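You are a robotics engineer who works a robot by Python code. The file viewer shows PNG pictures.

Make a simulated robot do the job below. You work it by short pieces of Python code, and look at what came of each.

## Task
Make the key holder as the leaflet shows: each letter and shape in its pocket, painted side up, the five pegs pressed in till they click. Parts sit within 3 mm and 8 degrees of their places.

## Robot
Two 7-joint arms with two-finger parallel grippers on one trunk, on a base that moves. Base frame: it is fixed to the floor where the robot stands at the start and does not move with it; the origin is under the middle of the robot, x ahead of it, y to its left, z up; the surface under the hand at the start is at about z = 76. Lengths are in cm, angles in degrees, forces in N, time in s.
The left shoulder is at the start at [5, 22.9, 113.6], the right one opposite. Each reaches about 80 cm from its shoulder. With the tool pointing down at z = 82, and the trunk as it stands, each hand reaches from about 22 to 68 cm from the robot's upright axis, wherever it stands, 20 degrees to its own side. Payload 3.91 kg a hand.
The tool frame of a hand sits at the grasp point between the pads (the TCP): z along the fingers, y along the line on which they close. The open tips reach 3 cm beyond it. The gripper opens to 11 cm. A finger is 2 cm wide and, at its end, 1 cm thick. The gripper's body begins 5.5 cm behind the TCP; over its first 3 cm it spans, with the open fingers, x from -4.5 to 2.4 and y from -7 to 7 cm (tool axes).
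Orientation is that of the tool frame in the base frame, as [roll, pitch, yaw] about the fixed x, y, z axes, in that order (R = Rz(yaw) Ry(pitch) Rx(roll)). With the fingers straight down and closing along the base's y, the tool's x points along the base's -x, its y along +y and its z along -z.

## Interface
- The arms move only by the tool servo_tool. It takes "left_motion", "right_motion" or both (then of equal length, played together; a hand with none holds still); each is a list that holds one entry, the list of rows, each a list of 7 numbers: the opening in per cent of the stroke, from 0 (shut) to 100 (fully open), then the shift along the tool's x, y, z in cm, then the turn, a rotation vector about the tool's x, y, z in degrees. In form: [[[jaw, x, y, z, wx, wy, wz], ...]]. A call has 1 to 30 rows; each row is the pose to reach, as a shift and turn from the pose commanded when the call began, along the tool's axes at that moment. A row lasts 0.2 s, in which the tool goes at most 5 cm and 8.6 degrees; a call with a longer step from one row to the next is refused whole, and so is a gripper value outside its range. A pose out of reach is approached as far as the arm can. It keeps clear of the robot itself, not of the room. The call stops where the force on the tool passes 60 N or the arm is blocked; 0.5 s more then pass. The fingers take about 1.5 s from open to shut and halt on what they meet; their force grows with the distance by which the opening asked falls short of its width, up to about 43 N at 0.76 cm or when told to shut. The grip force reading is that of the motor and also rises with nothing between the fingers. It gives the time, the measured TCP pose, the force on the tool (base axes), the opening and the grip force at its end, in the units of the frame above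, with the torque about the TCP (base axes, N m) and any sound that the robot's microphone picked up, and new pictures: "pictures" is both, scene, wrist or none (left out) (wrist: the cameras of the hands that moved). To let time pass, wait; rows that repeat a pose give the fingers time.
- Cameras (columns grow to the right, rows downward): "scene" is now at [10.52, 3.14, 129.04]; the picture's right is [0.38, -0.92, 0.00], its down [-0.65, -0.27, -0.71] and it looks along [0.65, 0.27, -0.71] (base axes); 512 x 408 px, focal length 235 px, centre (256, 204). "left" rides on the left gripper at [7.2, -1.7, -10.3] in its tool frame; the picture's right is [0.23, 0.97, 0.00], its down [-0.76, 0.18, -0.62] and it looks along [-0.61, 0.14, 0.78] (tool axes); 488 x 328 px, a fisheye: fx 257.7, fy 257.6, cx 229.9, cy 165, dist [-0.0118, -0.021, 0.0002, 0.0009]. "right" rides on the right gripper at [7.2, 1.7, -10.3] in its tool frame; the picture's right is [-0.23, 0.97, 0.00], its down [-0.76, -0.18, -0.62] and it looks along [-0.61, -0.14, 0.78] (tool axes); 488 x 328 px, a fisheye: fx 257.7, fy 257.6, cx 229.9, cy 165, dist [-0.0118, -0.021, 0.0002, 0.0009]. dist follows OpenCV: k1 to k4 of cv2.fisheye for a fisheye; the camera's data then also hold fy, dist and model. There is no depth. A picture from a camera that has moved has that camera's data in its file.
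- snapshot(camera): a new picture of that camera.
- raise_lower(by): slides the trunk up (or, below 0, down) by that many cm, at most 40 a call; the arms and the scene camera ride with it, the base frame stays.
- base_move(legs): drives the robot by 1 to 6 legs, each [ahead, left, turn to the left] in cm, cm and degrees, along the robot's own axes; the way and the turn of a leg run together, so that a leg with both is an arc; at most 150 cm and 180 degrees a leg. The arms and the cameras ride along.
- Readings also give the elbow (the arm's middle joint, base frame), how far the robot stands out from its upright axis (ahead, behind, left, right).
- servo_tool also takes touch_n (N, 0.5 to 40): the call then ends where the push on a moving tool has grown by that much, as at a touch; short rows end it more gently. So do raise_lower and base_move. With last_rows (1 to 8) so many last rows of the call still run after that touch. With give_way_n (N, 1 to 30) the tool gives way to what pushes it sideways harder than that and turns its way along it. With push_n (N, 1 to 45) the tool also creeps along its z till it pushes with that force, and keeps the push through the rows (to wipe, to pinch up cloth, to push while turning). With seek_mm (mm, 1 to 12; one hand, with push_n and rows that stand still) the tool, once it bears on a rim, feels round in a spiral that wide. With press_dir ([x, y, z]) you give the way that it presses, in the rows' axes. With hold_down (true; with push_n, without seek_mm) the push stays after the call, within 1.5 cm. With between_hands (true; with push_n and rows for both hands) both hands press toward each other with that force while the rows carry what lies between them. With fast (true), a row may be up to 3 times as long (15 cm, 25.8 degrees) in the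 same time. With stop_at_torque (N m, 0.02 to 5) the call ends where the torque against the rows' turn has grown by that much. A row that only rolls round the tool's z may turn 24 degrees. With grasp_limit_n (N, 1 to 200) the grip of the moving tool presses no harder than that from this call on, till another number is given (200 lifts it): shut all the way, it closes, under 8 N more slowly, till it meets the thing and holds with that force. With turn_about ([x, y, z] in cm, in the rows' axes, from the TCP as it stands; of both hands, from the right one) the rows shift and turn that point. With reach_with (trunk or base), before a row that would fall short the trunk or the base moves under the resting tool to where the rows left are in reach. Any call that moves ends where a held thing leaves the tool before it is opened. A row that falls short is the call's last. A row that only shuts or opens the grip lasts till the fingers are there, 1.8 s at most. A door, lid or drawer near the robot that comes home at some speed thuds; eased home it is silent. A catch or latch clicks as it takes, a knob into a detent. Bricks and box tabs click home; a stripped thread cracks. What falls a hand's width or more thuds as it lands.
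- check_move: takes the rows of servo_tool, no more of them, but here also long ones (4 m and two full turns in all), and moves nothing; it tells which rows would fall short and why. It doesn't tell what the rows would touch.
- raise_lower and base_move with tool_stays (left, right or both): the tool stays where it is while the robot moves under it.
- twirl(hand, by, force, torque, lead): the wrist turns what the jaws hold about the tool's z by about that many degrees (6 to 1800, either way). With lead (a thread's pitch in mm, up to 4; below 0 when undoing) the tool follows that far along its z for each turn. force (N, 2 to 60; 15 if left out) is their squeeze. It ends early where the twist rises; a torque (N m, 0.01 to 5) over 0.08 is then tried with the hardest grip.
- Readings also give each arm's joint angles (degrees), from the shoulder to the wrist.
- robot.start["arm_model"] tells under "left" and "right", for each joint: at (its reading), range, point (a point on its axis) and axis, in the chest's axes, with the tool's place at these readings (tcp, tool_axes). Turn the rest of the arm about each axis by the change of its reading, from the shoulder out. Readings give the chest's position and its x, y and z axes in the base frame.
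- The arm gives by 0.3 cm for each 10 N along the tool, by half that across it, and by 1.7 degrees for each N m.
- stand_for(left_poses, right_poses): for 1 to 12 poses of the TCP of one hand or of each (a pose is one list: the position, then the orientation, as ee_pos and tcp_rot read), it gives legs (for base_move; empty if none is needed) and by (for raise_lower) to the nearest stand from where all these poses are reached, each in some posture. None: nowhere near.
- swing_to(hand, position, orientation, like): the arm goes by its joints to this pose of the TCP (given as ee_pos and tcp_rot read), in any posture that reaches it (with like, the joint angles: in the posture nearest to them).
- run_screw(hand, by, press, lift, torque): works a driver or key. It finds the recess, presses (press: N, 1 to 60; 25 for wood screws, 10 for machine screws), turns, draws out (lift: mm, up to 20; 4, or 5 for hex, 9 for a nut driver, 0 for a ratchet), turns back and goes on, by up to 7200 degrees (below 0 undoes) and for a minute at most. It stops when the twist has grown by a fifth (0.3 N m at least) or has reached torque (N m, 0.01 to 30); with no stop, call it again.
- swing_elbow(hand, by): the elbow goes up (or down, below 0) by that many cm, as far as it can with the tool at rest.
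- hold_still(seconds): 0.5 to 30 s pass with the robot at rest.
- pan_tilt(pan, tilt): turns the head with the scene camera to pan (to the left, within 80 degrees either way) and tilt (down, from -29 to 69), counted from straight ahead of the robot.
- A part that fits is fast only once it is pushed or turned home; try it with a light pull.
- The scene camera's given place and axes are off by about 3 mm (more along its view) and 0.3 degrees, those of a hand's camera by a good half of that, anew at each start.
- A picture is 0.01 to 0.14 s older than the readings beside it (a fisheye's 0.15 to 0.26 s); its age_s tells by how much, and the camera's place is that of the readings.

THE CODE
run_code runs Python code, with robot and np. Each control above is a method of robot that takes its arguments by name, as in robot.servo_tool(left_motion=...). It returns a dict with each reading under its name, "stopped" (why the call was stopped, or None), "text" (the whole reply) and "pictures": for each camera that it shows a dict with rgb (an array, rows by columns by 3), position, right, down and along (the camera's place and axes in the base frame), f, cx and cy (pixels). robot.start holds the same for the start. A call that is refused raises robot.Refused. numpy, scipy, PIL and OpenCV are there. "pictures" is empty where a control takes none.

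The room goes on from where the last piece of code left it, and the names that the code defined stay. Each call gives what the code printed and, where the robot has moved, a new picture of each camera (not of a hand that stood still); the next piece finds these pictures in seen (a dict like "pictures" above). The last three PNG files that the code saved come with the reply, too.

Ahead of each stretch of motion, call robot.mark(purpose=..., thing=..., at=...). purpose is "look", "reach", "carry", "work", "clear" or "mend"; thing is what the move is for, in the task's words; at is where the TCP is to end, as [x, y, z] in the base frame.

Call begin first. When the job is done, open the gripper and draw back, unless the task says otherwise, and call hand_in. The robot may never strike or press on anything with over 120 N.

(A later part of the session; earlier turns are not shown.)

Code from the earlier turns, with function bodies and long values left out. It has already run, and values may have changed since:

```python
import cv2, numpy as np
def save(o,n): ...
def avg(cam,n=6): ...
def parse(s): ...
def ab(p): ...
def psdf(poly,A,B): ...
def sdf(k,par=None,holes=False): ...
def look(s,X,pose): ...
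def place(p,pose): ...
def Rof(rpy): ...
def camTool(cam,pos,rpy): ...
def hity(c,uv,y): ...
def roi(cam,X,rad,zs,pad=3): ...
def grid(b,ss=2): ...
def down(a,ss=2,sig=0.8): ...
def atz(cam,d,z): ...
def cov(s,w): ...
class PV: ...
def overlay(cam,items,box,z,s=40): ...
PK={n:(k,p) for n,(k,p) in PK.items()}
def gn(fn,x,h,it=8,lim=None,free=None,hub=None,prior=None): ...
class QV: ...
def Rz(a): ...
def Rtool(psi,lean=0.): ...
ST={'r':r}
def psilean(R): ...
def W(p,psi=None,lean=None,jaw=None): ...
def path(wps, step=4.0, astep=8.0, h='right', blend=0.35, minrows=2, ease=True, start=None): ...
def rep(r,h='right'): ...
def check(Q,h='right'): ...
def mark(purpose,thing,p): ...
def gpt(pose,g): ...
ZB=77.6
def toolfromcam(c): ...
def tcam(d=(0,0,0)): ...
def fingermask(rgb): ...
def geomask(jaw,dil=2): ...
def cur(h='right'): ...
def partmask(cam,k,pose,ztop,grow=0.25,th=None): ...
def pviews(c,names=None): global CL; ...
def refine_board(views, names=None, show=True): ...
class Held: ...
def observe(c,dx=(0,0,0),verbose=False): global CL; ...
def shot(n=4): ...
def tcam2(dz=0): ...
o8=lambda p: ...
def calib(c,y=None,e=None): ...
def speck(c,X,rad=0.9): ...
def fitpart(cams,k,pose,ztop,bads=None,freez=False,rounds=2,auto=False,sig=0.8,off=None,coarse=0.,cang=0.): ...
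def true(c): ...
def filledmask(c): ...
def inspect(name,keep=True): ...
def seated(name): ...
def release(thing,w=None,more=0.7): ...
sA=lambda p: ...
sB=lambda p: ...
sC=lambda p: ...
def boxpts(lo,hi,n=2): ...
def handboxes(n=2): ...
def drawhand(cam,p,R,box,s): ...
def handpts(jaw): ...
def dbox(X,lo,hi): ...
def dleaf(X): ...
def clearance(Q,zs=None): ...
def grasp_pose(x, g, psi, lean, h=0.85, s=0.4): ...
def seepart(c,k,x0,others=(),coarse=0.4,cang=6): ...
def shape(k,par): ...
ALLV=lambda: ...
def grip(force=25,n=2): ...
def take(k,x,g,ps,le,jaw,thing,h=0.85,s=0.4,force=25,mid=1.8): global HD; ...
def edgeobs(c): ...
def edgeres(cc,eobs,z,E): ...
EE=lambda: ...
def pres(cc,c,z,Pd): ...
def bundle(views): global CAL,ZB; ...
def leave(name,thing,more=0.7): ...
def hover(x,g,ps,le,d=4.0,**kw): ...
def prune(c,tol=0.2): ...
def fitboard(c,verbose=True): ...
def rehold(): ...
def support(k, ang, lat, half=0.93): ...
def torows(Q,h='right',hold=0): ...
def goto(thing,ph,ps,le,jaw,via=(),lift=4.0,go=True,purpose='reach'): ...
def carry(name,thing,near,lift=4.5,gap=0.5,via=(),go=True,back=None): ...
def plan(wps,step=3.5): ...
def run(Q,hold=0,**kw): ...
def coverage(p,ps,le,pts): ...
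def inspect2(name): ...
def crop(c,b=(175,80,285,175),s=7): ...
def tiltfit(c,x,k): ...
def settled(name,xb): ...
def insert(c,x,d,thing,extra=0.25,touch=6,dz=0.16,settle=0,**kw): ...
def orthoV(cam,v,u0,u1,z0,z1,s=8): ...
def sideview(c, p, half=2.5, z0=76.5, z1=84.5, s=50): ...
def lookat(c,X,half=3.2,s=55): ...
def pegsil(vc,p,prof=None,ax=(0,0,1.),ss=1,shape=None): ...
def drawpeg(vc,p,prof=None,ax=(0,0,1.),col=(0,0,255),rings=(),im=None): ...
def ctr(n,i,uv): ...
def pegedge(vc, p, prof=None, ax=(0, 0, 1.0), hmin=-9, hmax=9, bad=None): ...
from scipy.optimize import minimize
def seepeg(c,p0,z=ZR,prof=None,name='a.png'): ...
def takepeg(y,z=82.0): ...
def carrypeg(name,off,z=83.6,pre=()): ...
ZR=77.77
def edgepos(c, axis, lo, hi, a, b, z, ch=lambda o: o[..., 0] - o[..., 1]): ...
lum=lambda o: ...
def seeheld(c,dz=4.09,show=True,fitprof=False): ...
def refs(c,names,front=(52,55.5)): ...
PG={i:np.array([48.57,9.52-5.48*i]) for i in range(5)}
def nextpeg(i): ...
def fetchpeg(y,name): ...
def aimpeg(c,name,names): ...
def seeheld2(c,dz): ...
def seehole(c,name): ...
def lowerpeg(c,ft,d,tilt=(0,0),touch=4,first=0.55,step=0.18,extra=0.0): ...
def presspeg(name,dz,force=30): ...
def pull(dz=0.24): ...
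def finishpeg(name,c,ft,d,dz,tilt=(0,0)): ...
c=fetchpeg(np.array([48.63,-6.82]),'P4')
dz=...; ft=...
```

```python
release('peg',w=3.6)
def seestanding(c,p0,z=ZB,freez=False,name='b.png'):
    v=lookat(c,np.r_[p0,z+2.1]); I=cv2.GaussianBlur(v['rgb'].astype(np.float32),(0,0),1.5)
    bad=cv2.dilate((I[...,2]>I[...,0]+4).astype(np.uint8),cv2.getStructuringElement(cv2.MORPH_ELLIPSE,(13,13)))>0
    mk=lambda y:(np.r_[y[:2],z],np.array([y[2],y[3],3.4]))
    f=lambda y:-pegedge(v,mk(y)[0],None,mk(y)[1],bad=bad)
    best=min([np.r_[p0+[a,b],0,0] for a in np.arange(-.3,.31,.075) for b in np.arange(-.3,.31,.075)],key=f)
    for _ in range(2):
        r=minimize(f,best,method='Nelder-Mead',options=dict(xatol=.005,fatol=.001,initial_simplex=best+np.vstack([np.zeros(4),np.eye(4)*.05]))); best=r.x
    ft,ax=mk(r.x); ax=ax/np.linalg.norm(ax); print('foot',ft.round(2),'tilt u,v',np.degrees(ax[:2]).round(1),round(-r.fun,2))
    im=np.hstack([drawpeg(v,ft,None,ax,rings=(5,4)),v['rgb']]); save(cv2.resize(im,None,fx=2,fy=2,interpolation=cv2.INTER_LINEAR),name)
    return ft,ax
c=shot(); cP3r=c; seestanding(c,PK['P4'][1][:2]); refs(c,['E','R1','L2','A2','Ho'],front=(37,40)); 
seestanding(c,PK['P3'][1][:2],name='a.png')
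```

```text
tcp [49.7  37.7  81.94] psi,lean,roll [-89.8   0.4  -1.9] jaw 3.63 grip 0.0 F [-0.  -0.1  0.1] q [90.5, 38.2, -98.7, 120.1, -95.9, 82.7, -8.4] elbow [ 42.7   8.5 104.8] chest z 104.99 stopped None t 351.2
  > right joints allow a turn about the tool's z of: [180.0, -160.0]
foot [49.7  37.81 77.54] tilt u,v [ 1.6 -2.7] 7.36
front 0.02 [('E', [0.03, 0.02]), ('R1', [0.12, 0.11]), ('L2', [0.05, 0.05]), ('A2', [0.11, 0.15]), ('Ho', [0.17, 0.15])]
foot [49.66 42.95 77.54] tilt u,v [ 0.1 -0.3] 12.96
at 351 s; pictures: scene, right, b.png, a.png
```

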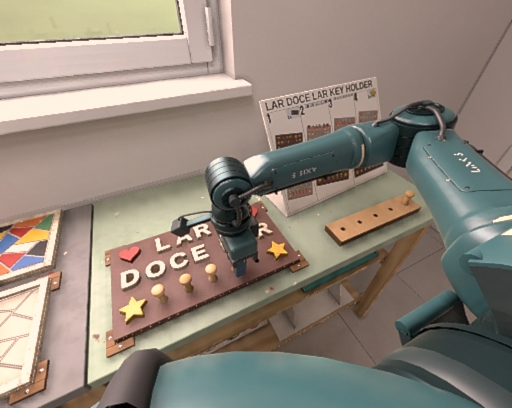

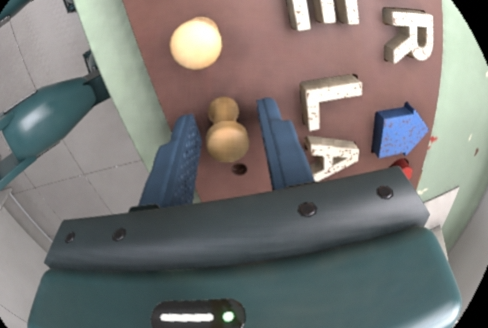

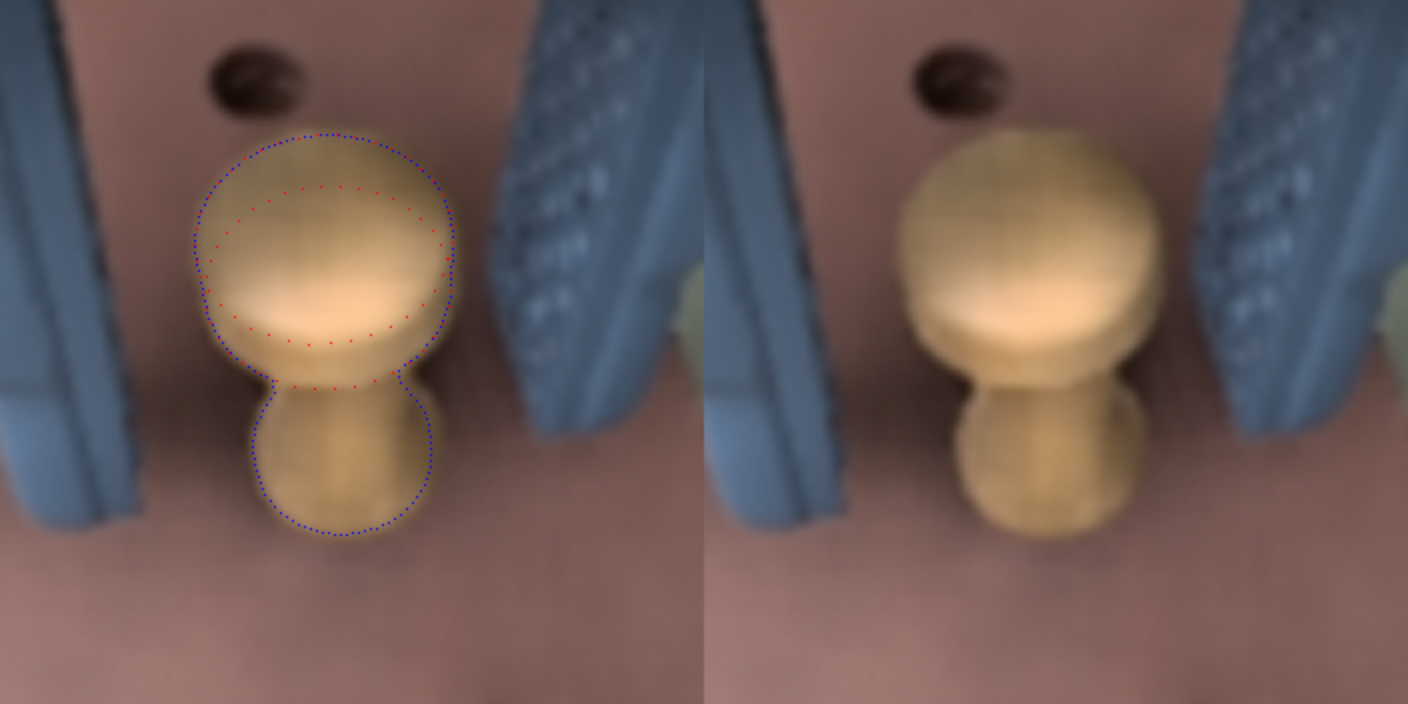

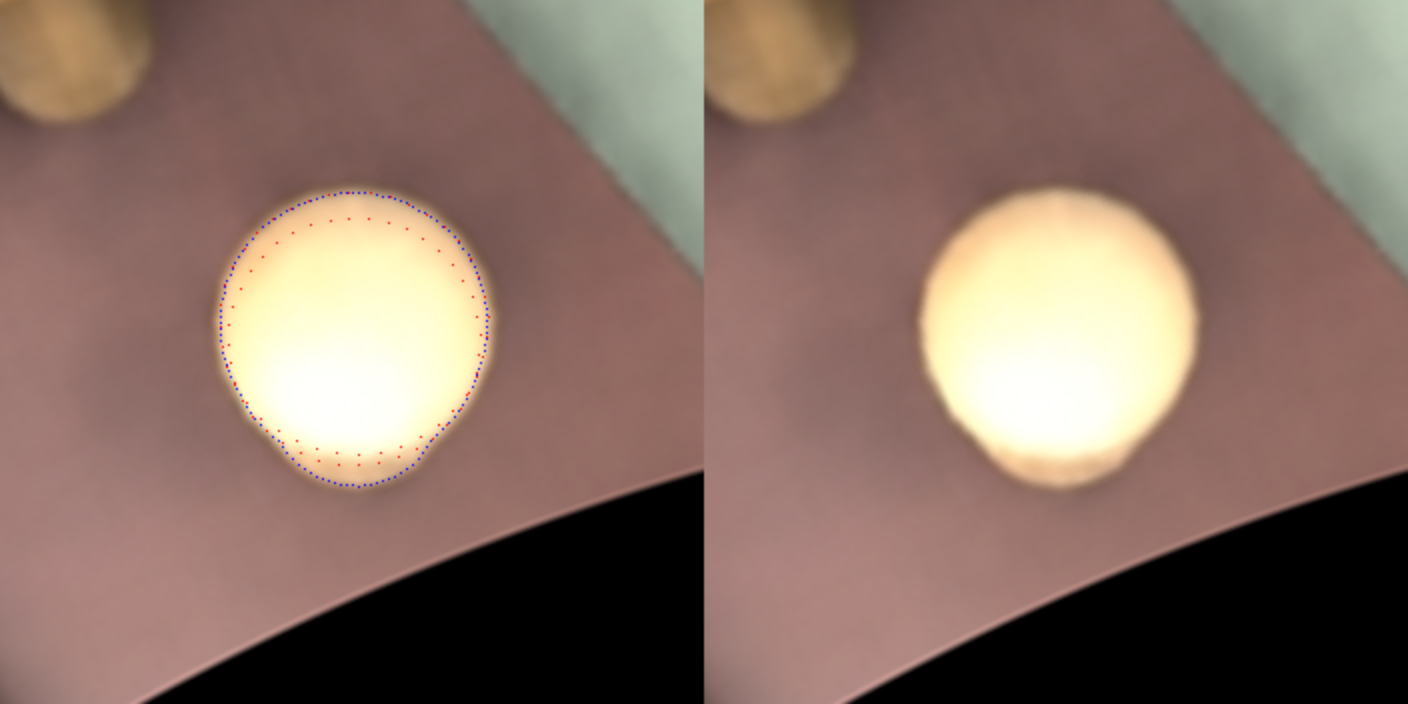

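```python
i=4; p0,R0=cur(); ph=np.r_[PG[i]+[0,0.1],85.6]
Q,kw=plan([W(p0+[0,-0.5,4.2],-90,0,3.6),W(ph+[0,6,0.5]),W(ph)],step=4.2); clearance(Q); ck=check(Q); print(len(Q),kw)
if 'every row' in ck['text']:
    mark('reach','peg',ph); run(Q,hold=2,**kw)
    c=shot(); cP4=c; y=seepeg(c,PG[4]+[0,0.1])
    print('rack edges',edgepos(c,'u',45,46.2,PG[4][1]+1.5,PG[4][1]+4.5,ZR),edgepos(c,'u',51,52.2,PG[4][1]+1.5,PG[4][1]+4.5,ZR))
```

```text
least room: wall,sill,leaflet(hand),leaflet(arm),pegs,reach [34.7 30.6  9.8 19.2  1.2 11.4]
check: every row is in reach
14 {}
tcp [ 48.66 -12.47  85.89] psi,lean,roll [-89.9   0.1  -0.1] jaw 3.63 grip 0.0 F [-0.2  0.7 -0.4] q [87.2, 88.9, -87.6, 78.0, -90.0, 89.5, -101.6] elbow [ 19.6  -4.7 105.1] chest z 104.99 stopped None t 354.7
  > right joints allow a turn about the tool's z of: [270.0, -70.0]
peg [ 48.45 -12.44] 5.76 el 66
rack edges 45.47564764188375 51.53558105538616
at 355 s; pictures: scene, right, a.png
```

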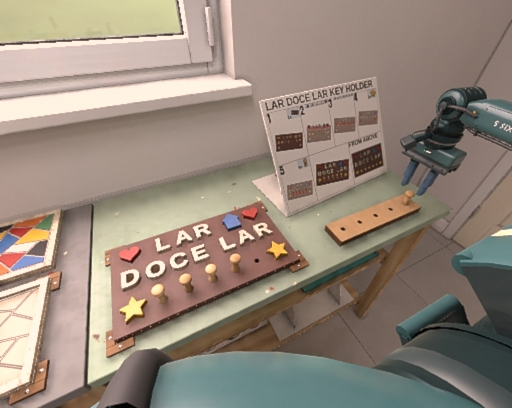

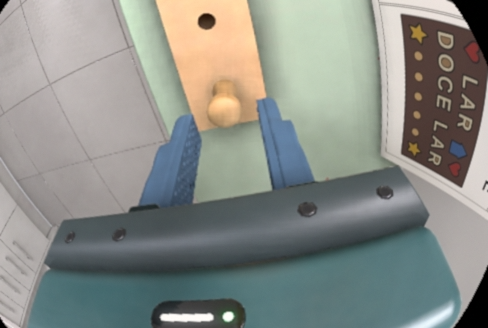

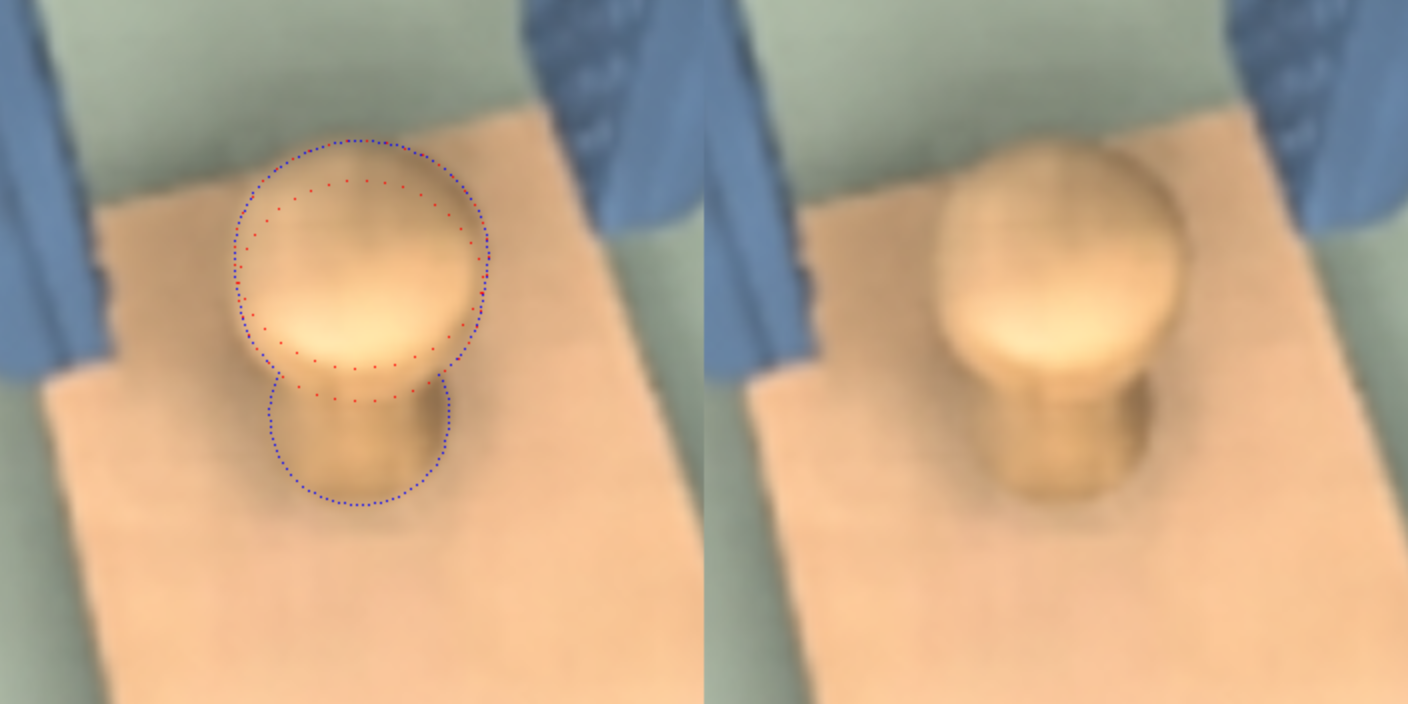

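```python
c=fetchpeg(np.array([48.52,-12.46]),'P5')
if c is not None:
    cP4c=c; dz=c['dz']; aimpeg(c,'P5',['L2','A2','R2','Ho','H2']); ft,ax=seeheld2(c,dz); h=seehole(c,'P5'); print('to go',(h-ft[:2]).round(2))
    seestanding(c,PK['P4'][1][:2],name='c.png')
```

```text
tcp [ 48.78 -12.37  81.87] psi,lean,roll [-90.2  -0.1   0.1] jaw 3.63 grip 0.1 F [-0.1  0.3  1.1] q [82.8, 88.4, -90.2, 77.3, -88.5, 82.9, -101.5] elbow [ 20.   -4.8 104.6] chest z 104.99 stopped None t 356.7
  > right joints allow a turn about the tool's z of: [270.0, -70.0]
tcp [ 48.78 -12.37  81.87] psi,lean,roll [-90.2  -0.1   0.1] jaw 1.98 grip 42.9 F [-0.1  0.3  0.8] q [82.8, 88.4, -90.2, 77.3, -88.5, 82.8, -101.5] elbow [ 20.   -4.8 104.6] chest z 104.99 stopped None t 357.7
  > right joints allow a turn about the tool's z of: [270.0, -70.0]
dz 4.1 rack width 6.013 jaw 1.98
check: every row is in reach
16
tcp [49.37 32.64 83.48] psi,lean,roll [-90.3  -0.1   0.1] jaw 1.98 grip 43.4 F [-0.4  0.1 -0.4] q [84.4, 48.5, -88.9, 122.9, -94.6, 89.4, -16.0] elbow [ 38.8   4.1 103.2] chest z 105.11 stopped None t 361.6
  > right joints allow a turn about the tool's z of: [190.0, -150.0]
foot [49.43 32.64] rel [ 0.06 -0.01] 7.84 | with tilt [49.43 32.64 -0.01] 7.85
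front 0.2 [('L2', [0.17, -0.07]), ('A2', [0.22, 0.06]), ('R2', [0.29, -0.01]), ('Ho', [0.28, 0.04]), ('H2', [0.25, -0.12])]
hole [49.65 32.82] raw to go [0.22 0.18] foot above board 1.84
foot [49.43 32.64 79.38] rel [ 0.06 -0.  ] tilt u,v [-0.5 -0.5] 7.73
hole seen [49.79 32.81] off [ 0.15 -0.01] 24.5
to go [0.36 0.17]
foot [49.85 37.76 77.54] tilt u,v [ 1.7 -2.8] 11.5
at 362 s; pictures: scene, right, a.png, b.png, c.png
```

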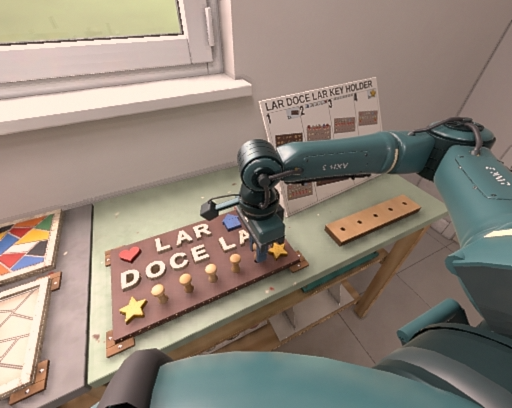

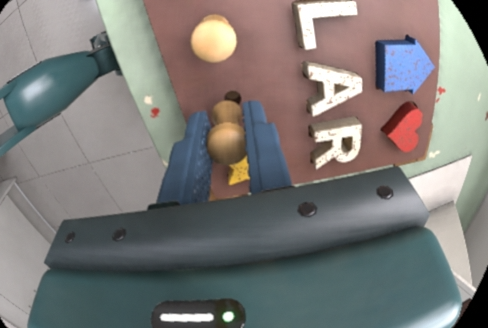

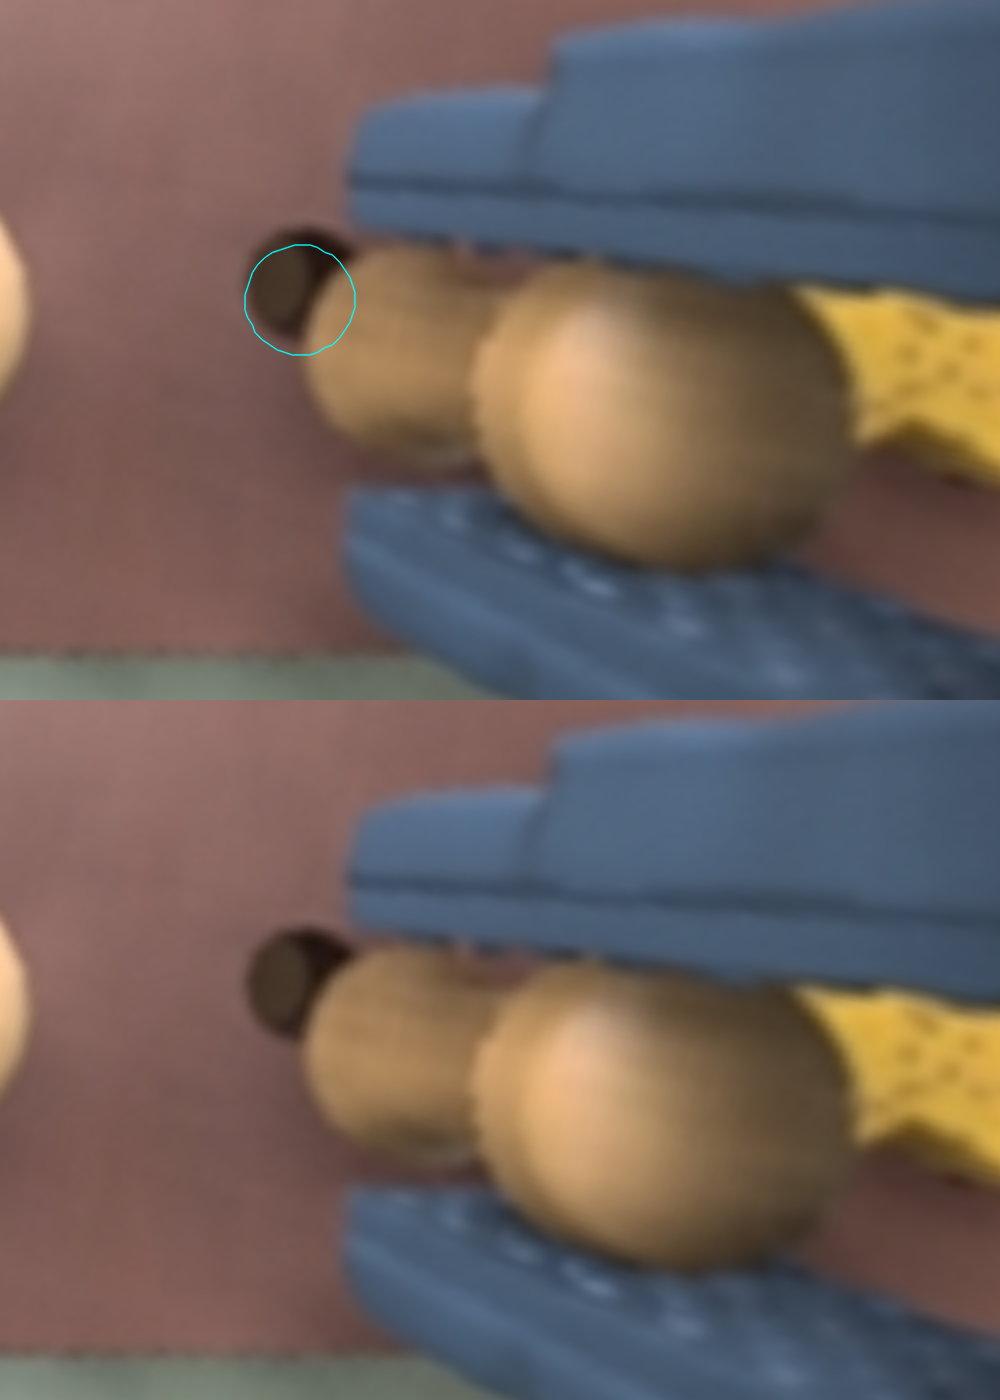

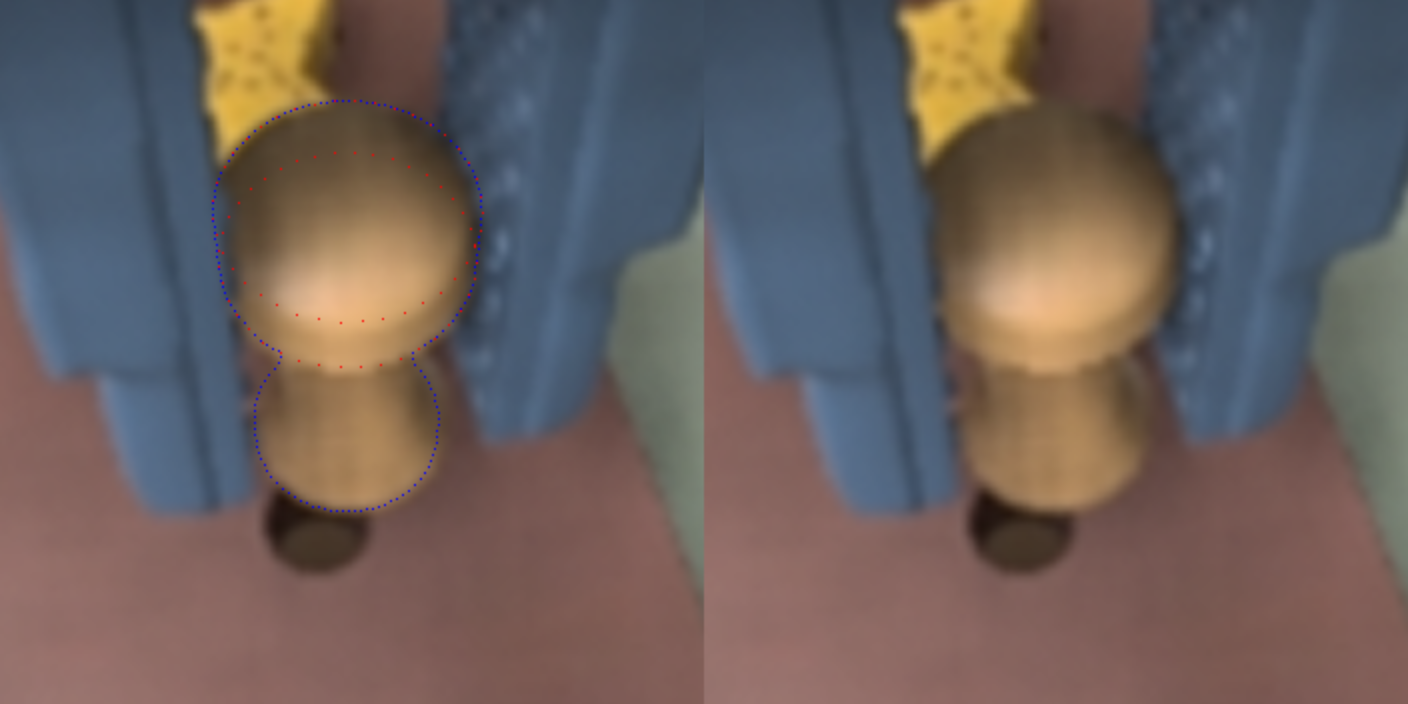

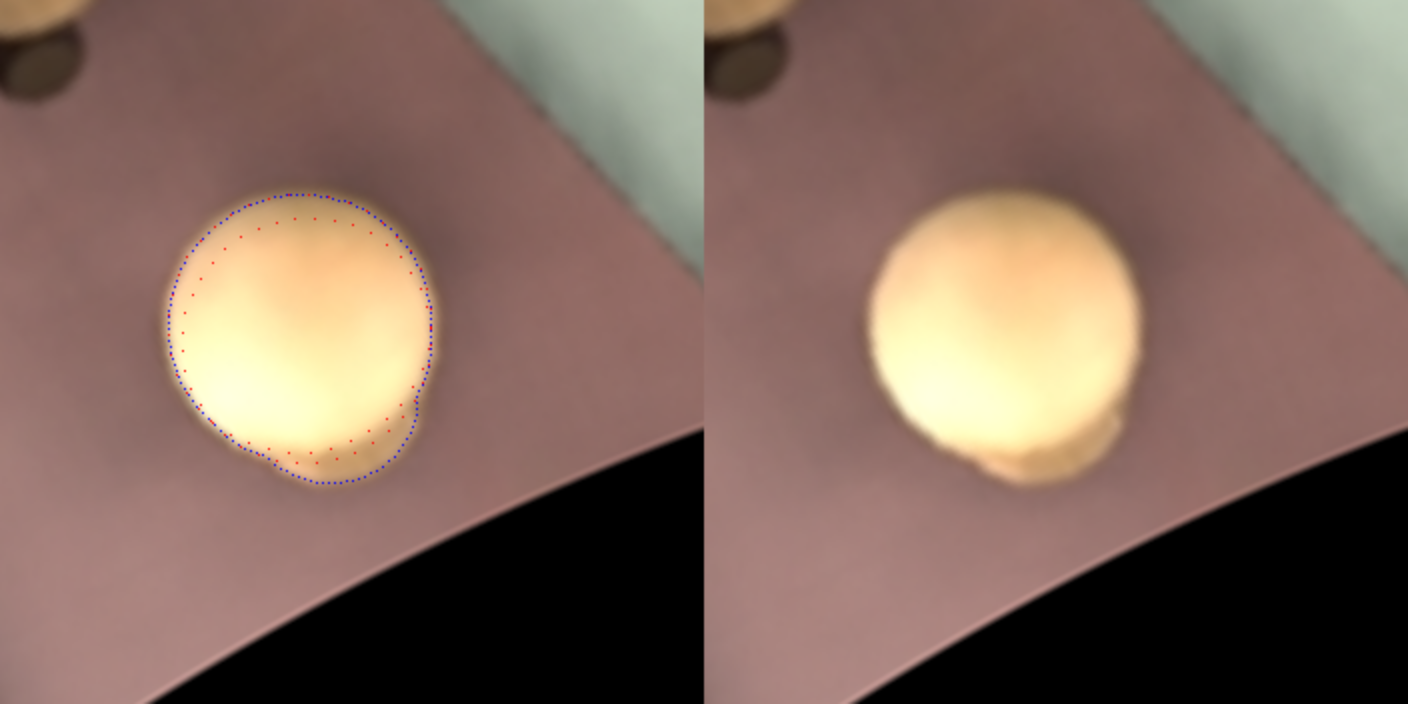

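```python
def reflist(c,names):
    out={}
    for n in names:
        k,p=PK[n]
        try: out[n]=fitpart([c],k,p,ZB+1.02,[geomask(c['jaw'],1)])[0][:2]-p[:2]
        except Exception: pass
    return out
NM=['L2','A2','R2','Ho']; ra=reflist(c,NM); fa=edgepos(c,'u',45.3,46.5,32,35,ZB); h5=h.copy()
def offset5(c):
    rb=reflist(c,NM); sh=np.mean([rb[n]-ra[n] for n in rb if n in ra],0); fb=edgepos(c,'u',45.3,46.5,32,35,ZB)-fa
    hh=h5+[0.5*(sh[0]+fb),sh[1]]; ft,ax=seeheld2(c,dz); print('shift',sh.round(2),round(fb,2),'hole',hh.round(2),'to go',(hh-ft[:2]).round(2),'foot above board',round(ft[2]-ZB,2)); return ft,hh-ft[:2]
r=lowerpeg(c,ft,(0.30,0.16),first=0.7)
c=shot(); ft,d=offset5(c)
```

```text
tcp [49.67 32.83 82.48] psi,lean,roll [-90.2  -0.1   0.1] jaw 1.98 grip 42.7 F [ 0.   0.2 -0.1] q [83.3, 47.8, -89.6, 121.8, -96.2, 88.5, -16.2] elbow [ 39.4   4.6 102.6] chest z 105.11 stopped stopped in row 6 (right hand): the force on the tool changed by as much as was asked; the commanded pose now lies on the row's line, as far along as the tool got t 363.4
  > right joints allow a turn about the tool's z of: [190.0, -150.0]
  > stopped in row 6 (right hand): the force on the tool changed by as much as was asked; the commanded pose now lies on the row's line, as far along as the tool got
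mean F None torque [-0.04, 0.01, 0.03]
foot [49.7  32.8  78.38] rel [ 0.04 -0.04] tilt u,v [0. 0.] 6.51
shift [-0.06 -0.04] -0.1 hole [49.71 32.77] to go [ 0.01 -0.03] foot above board 0.84
at 363 s; pictures: scene, right, b.png
```

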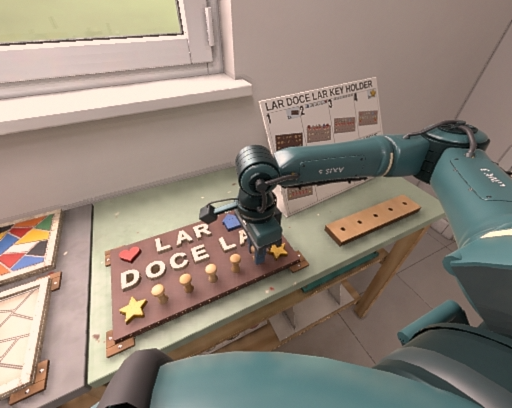

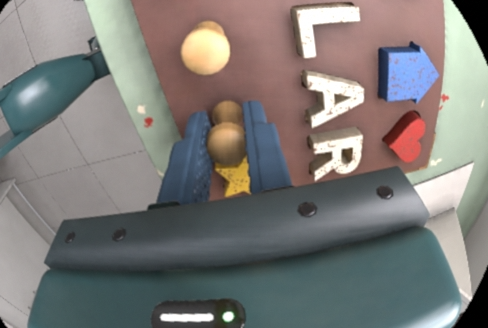

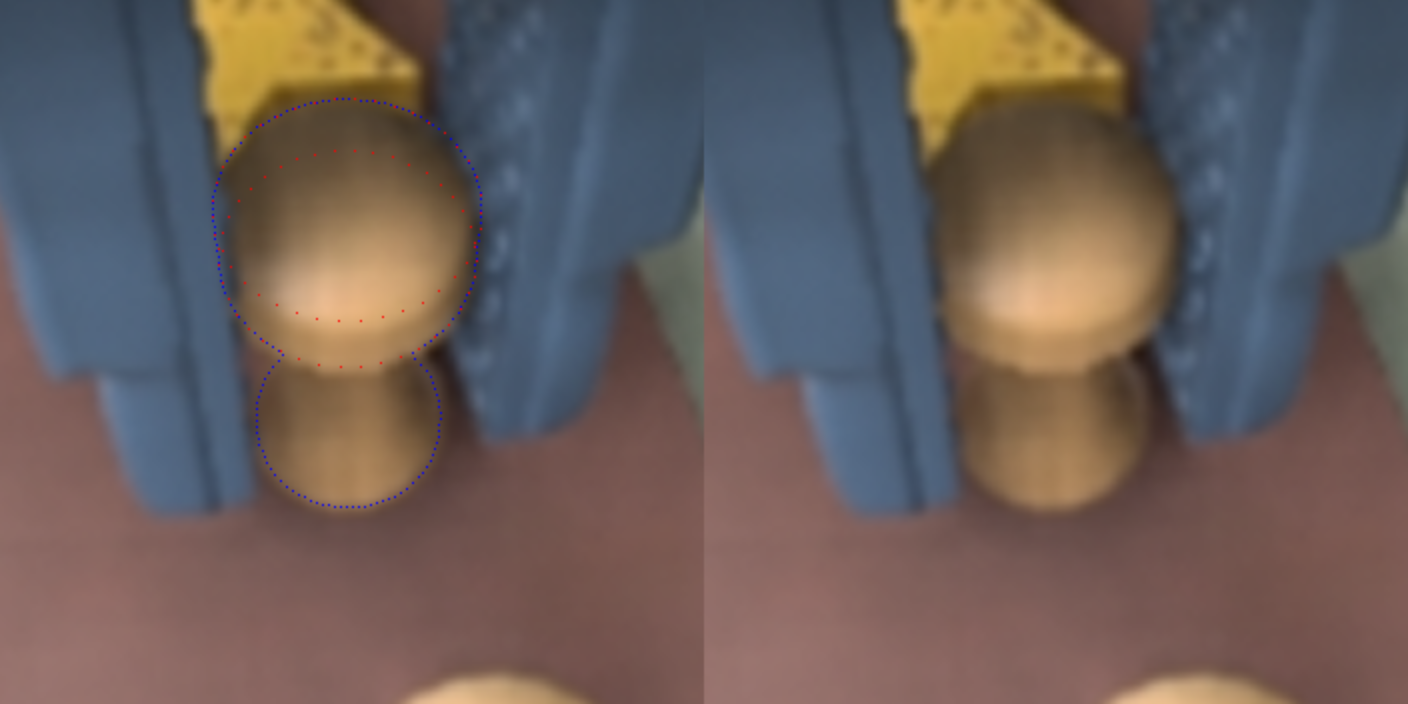

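```python
mark('work','peg',np.r_[PK['P5'][1][:2],ZB+dz])
r=robot.servo_tool(right_motion=[[[0,0,0,0,0,0,0]]*6],push_n=28,pictures='none'); ST['r']=r; rep(r); print('mean F',r.get('right_mean force'))
c=shot(); ft,d=offset5(c)
```

```text
tcp [49.73 32.96 81.84] psi,lean,roll [-90.2  -0.1  -0.4] jaw 1.98 grip 43.1 F [-2.  -5.7 27.3] q [82.1, 47.7, -90.0, 121.6, -97.9, 87.6, -16.3] elbow [ 39.2   4.2 102.2] chest z 105.14 stopped None t 364.7
  > right joints allow a turn about the tool's z of: [190.0, -150.0]
  > heard: snap
mean F [-1.25, -2.89, 14.88]
foot [49.83 32.86 77.74] rel [ 0.07 -0.1 ] tilt u,v [-1.   0.9] 5.56
shift [ 0.09 -0.01] -0.07 hole [49.8 32.8] to go [-0.03 -0.06] foot above board 0.2
at 365 s; pictures: scene, right, b.png
```

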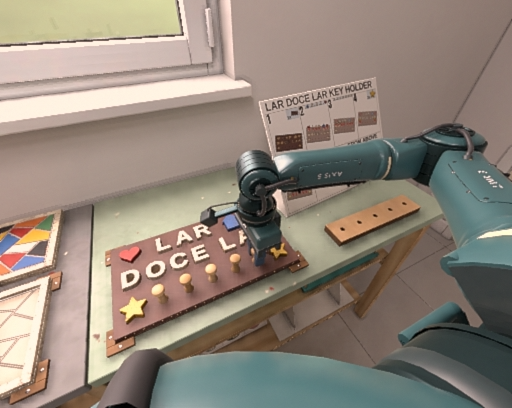

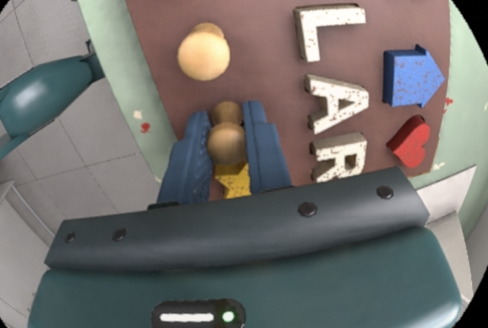

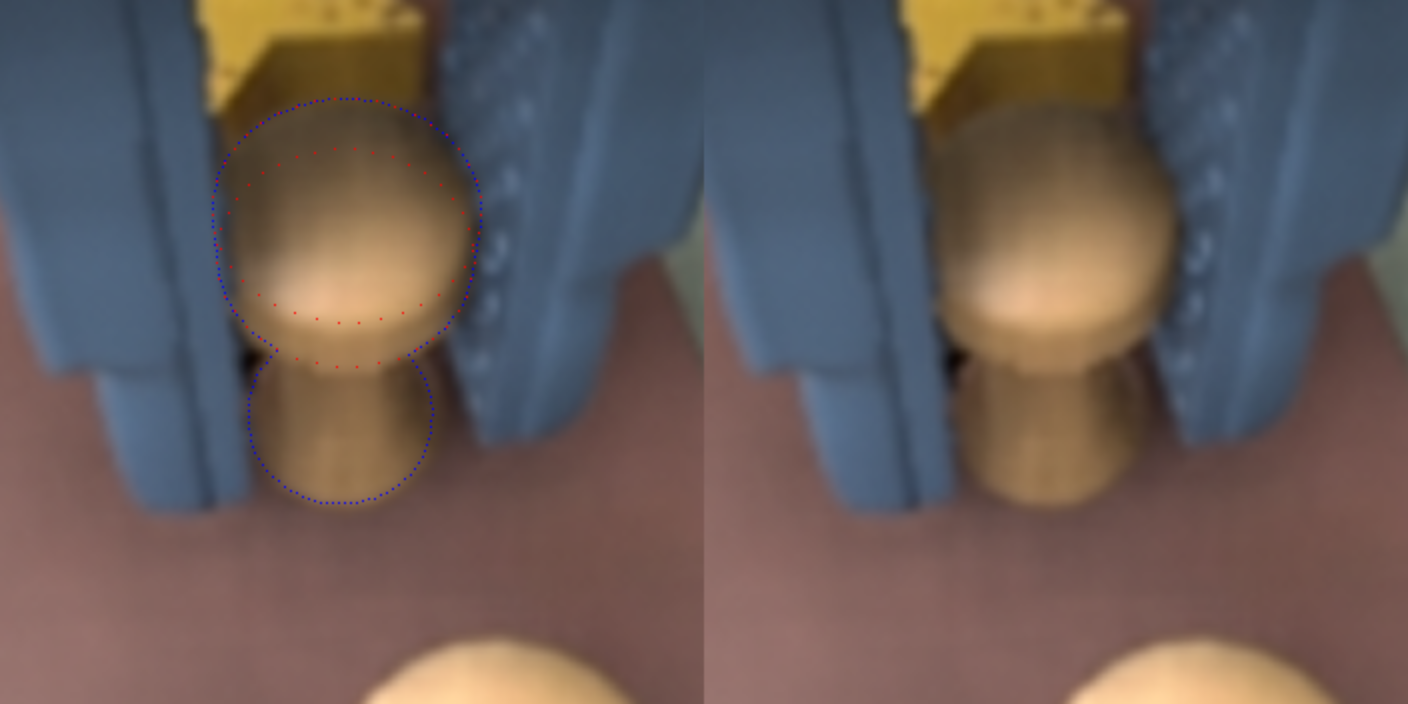

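```python
r=robot.hold_still(seconds=0.5); ST['r']=r; rep(r); print('mean F',r.get('right_mean force'))
```

```text
tcp [49.73 32.96 81.84] psi,lean,roll [-90.2  -0.1  -0.4] jaw 1.98 grip 41.8 F [-2.  -5.3 27.8] q [82.1, 47.7, -90.0, 121.7, -97.9, 87.6, -16.2] elbow [ 39.3   4.6 102. ] chest z 105.12 stopped None t 365.2
mean F [-0.56, -5.51, 27.69]
at 365 s; pictures: scene
```

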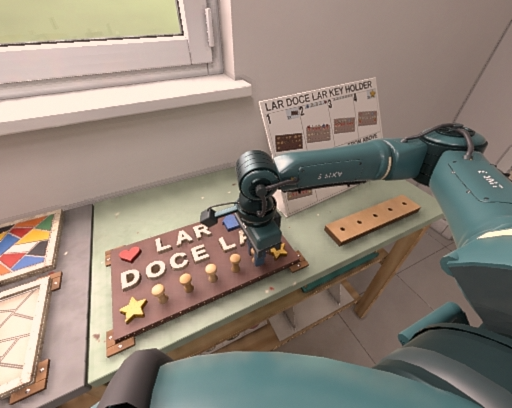

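```python
r=pull(0.88); F=r['right_mean force'][2]
if F>-3.5: r=pull(float(np.clip((F+5)/30,0.1,0.4)))
c=shot(); ft,d=offset5(c)
```

```text
tcp [49.72 32.99 81.69] psi,lean,roll [-90.2  -0.3  -0.3] jaw 1.98 grip 42.8 F [ 3.  -0.6  6.4] q [82.1, 47.9, -89.9, 121.9, -97.8, 87.5, -16.2] elbow [ 39.1   4.3 101.7] chest z 105.17 stopped None t 366.3
  > right joints allow a turn about the tool's z of: [190.0, -150.0]
mean F [1.79, 0.3, 5.89]
tcp [49.73 32.98 81.69] psi,lean,roll [-90.2  -0.3  -0.2] jaw 1.98 grip 42.6 F [ 3.5  1.2 -1.5] q [82.1, 47.9, -89.9, 121.9, -97.7, 87.6, -16.2] elbow [ 39.6   4.8 102.2] chest z 105.17 stopped None t 367.4
  > right joints allow a turn about the tool's z of: [190.0, -150.0]
mean F [2.77, 1.4, -1.0]
foot [49.82 32.9  77.59] rel [ 0.08 -0.1 ] tilt u,v [-1.   0.7] 5.57
shift [-0.01  0.12] -0.05 hole [49.76 32.93] to go [-0.06  0.03] foot above board 0.05
at 367 s; pictures: scene, b.png
```

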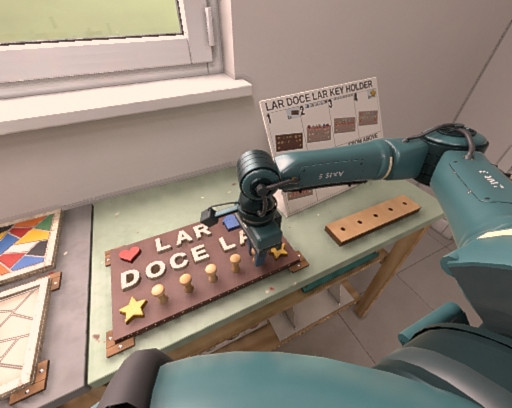

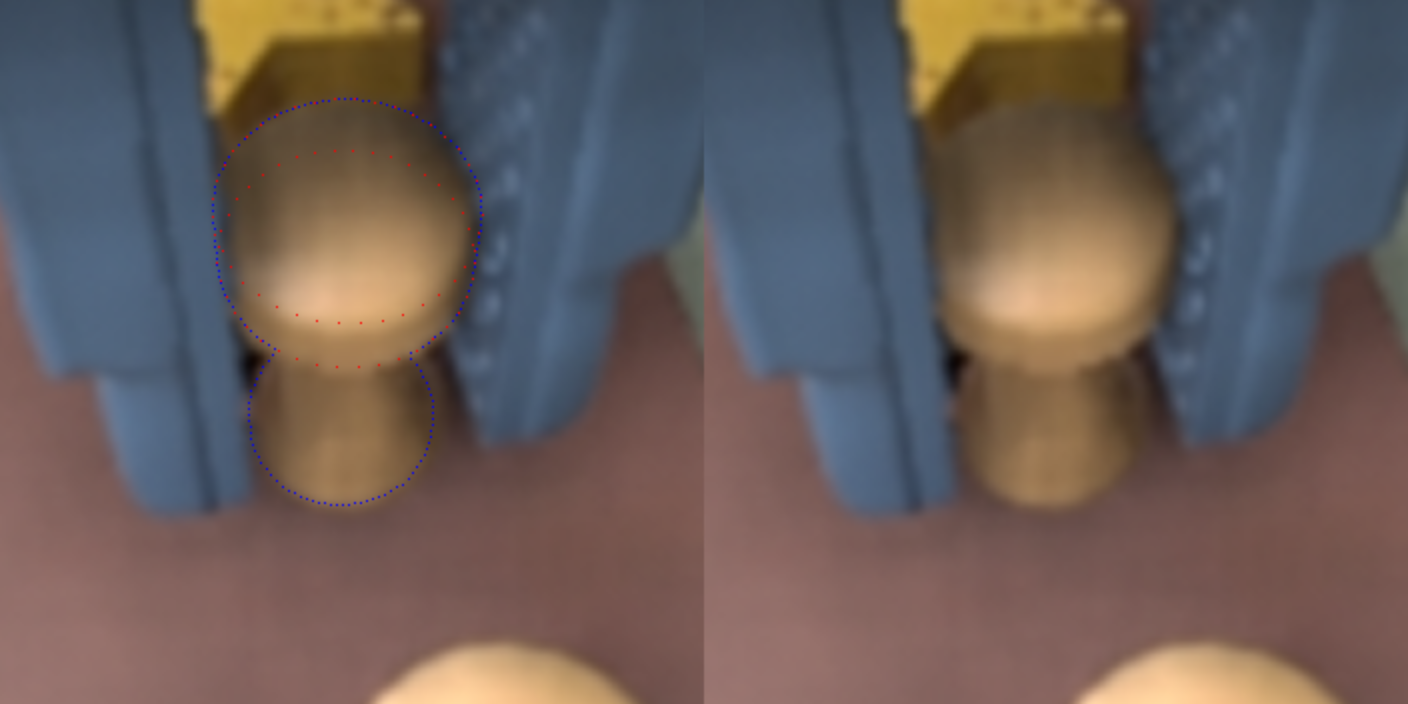

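```python
r=pull(0.2); F=r['right_mean force'][2]
if F<-3:
    release('peg',w=3.6); c=shot(); cP4r=c
    seestanding(c,PK['P5'][1][:2]); refs(c,['L2','A2','R2','Ho'],front=(32,35)); seestanding(c,PK['P4'][1][:2],name='a.png')
```

```text
tcp [49.61 33.04 81.7 ] psi,lean,roll [-90.2  -0.2   0.2] jaw 1.98 grip 43.5 F [-0.2  0.9 -7.2] q [82.2, 47.7, -89.8, 121.7, -97.2, 87.9, -16.2] elbow [ 39.6   4.6 102. ] chest z 105.17 stopped None t 368.9
  > right joints allow a turn about the tool's z of: [190.0, -150.0]
mean F [0.77, 0.02, -6.13]
tcp [49.7  32.95 81.79] psi,lean,roll [-90.3  -0.1   0.1] jaw 3.6 grip 0.1 F [-0.4 -0.  -0.1] q [82.2, 47.7, -89.9, 121.7, -97.4, 87.9, -16.3] elbow [ 39.6   4.6 102. ] chest z 105.17 stopped None t 370.6
  > right joints allow a turn about the tool's z of: [190.0, -150.0]
foot [49.74 32.78 77.54] tilt u,v [0.5 1. ] 7.61
front 0.06 [('L2', [0.12, -0.02]), ('A2', [0.16, 0.06]), ('R2', [0.23, -0.04]), ('Ho', [0.27, 0.04])]
foot [49.76 37.83 77.54] tilt u,v [ 1.5 -3. ] 11.49
at 371 s; pictures: scene, right, b.png, a.png
```

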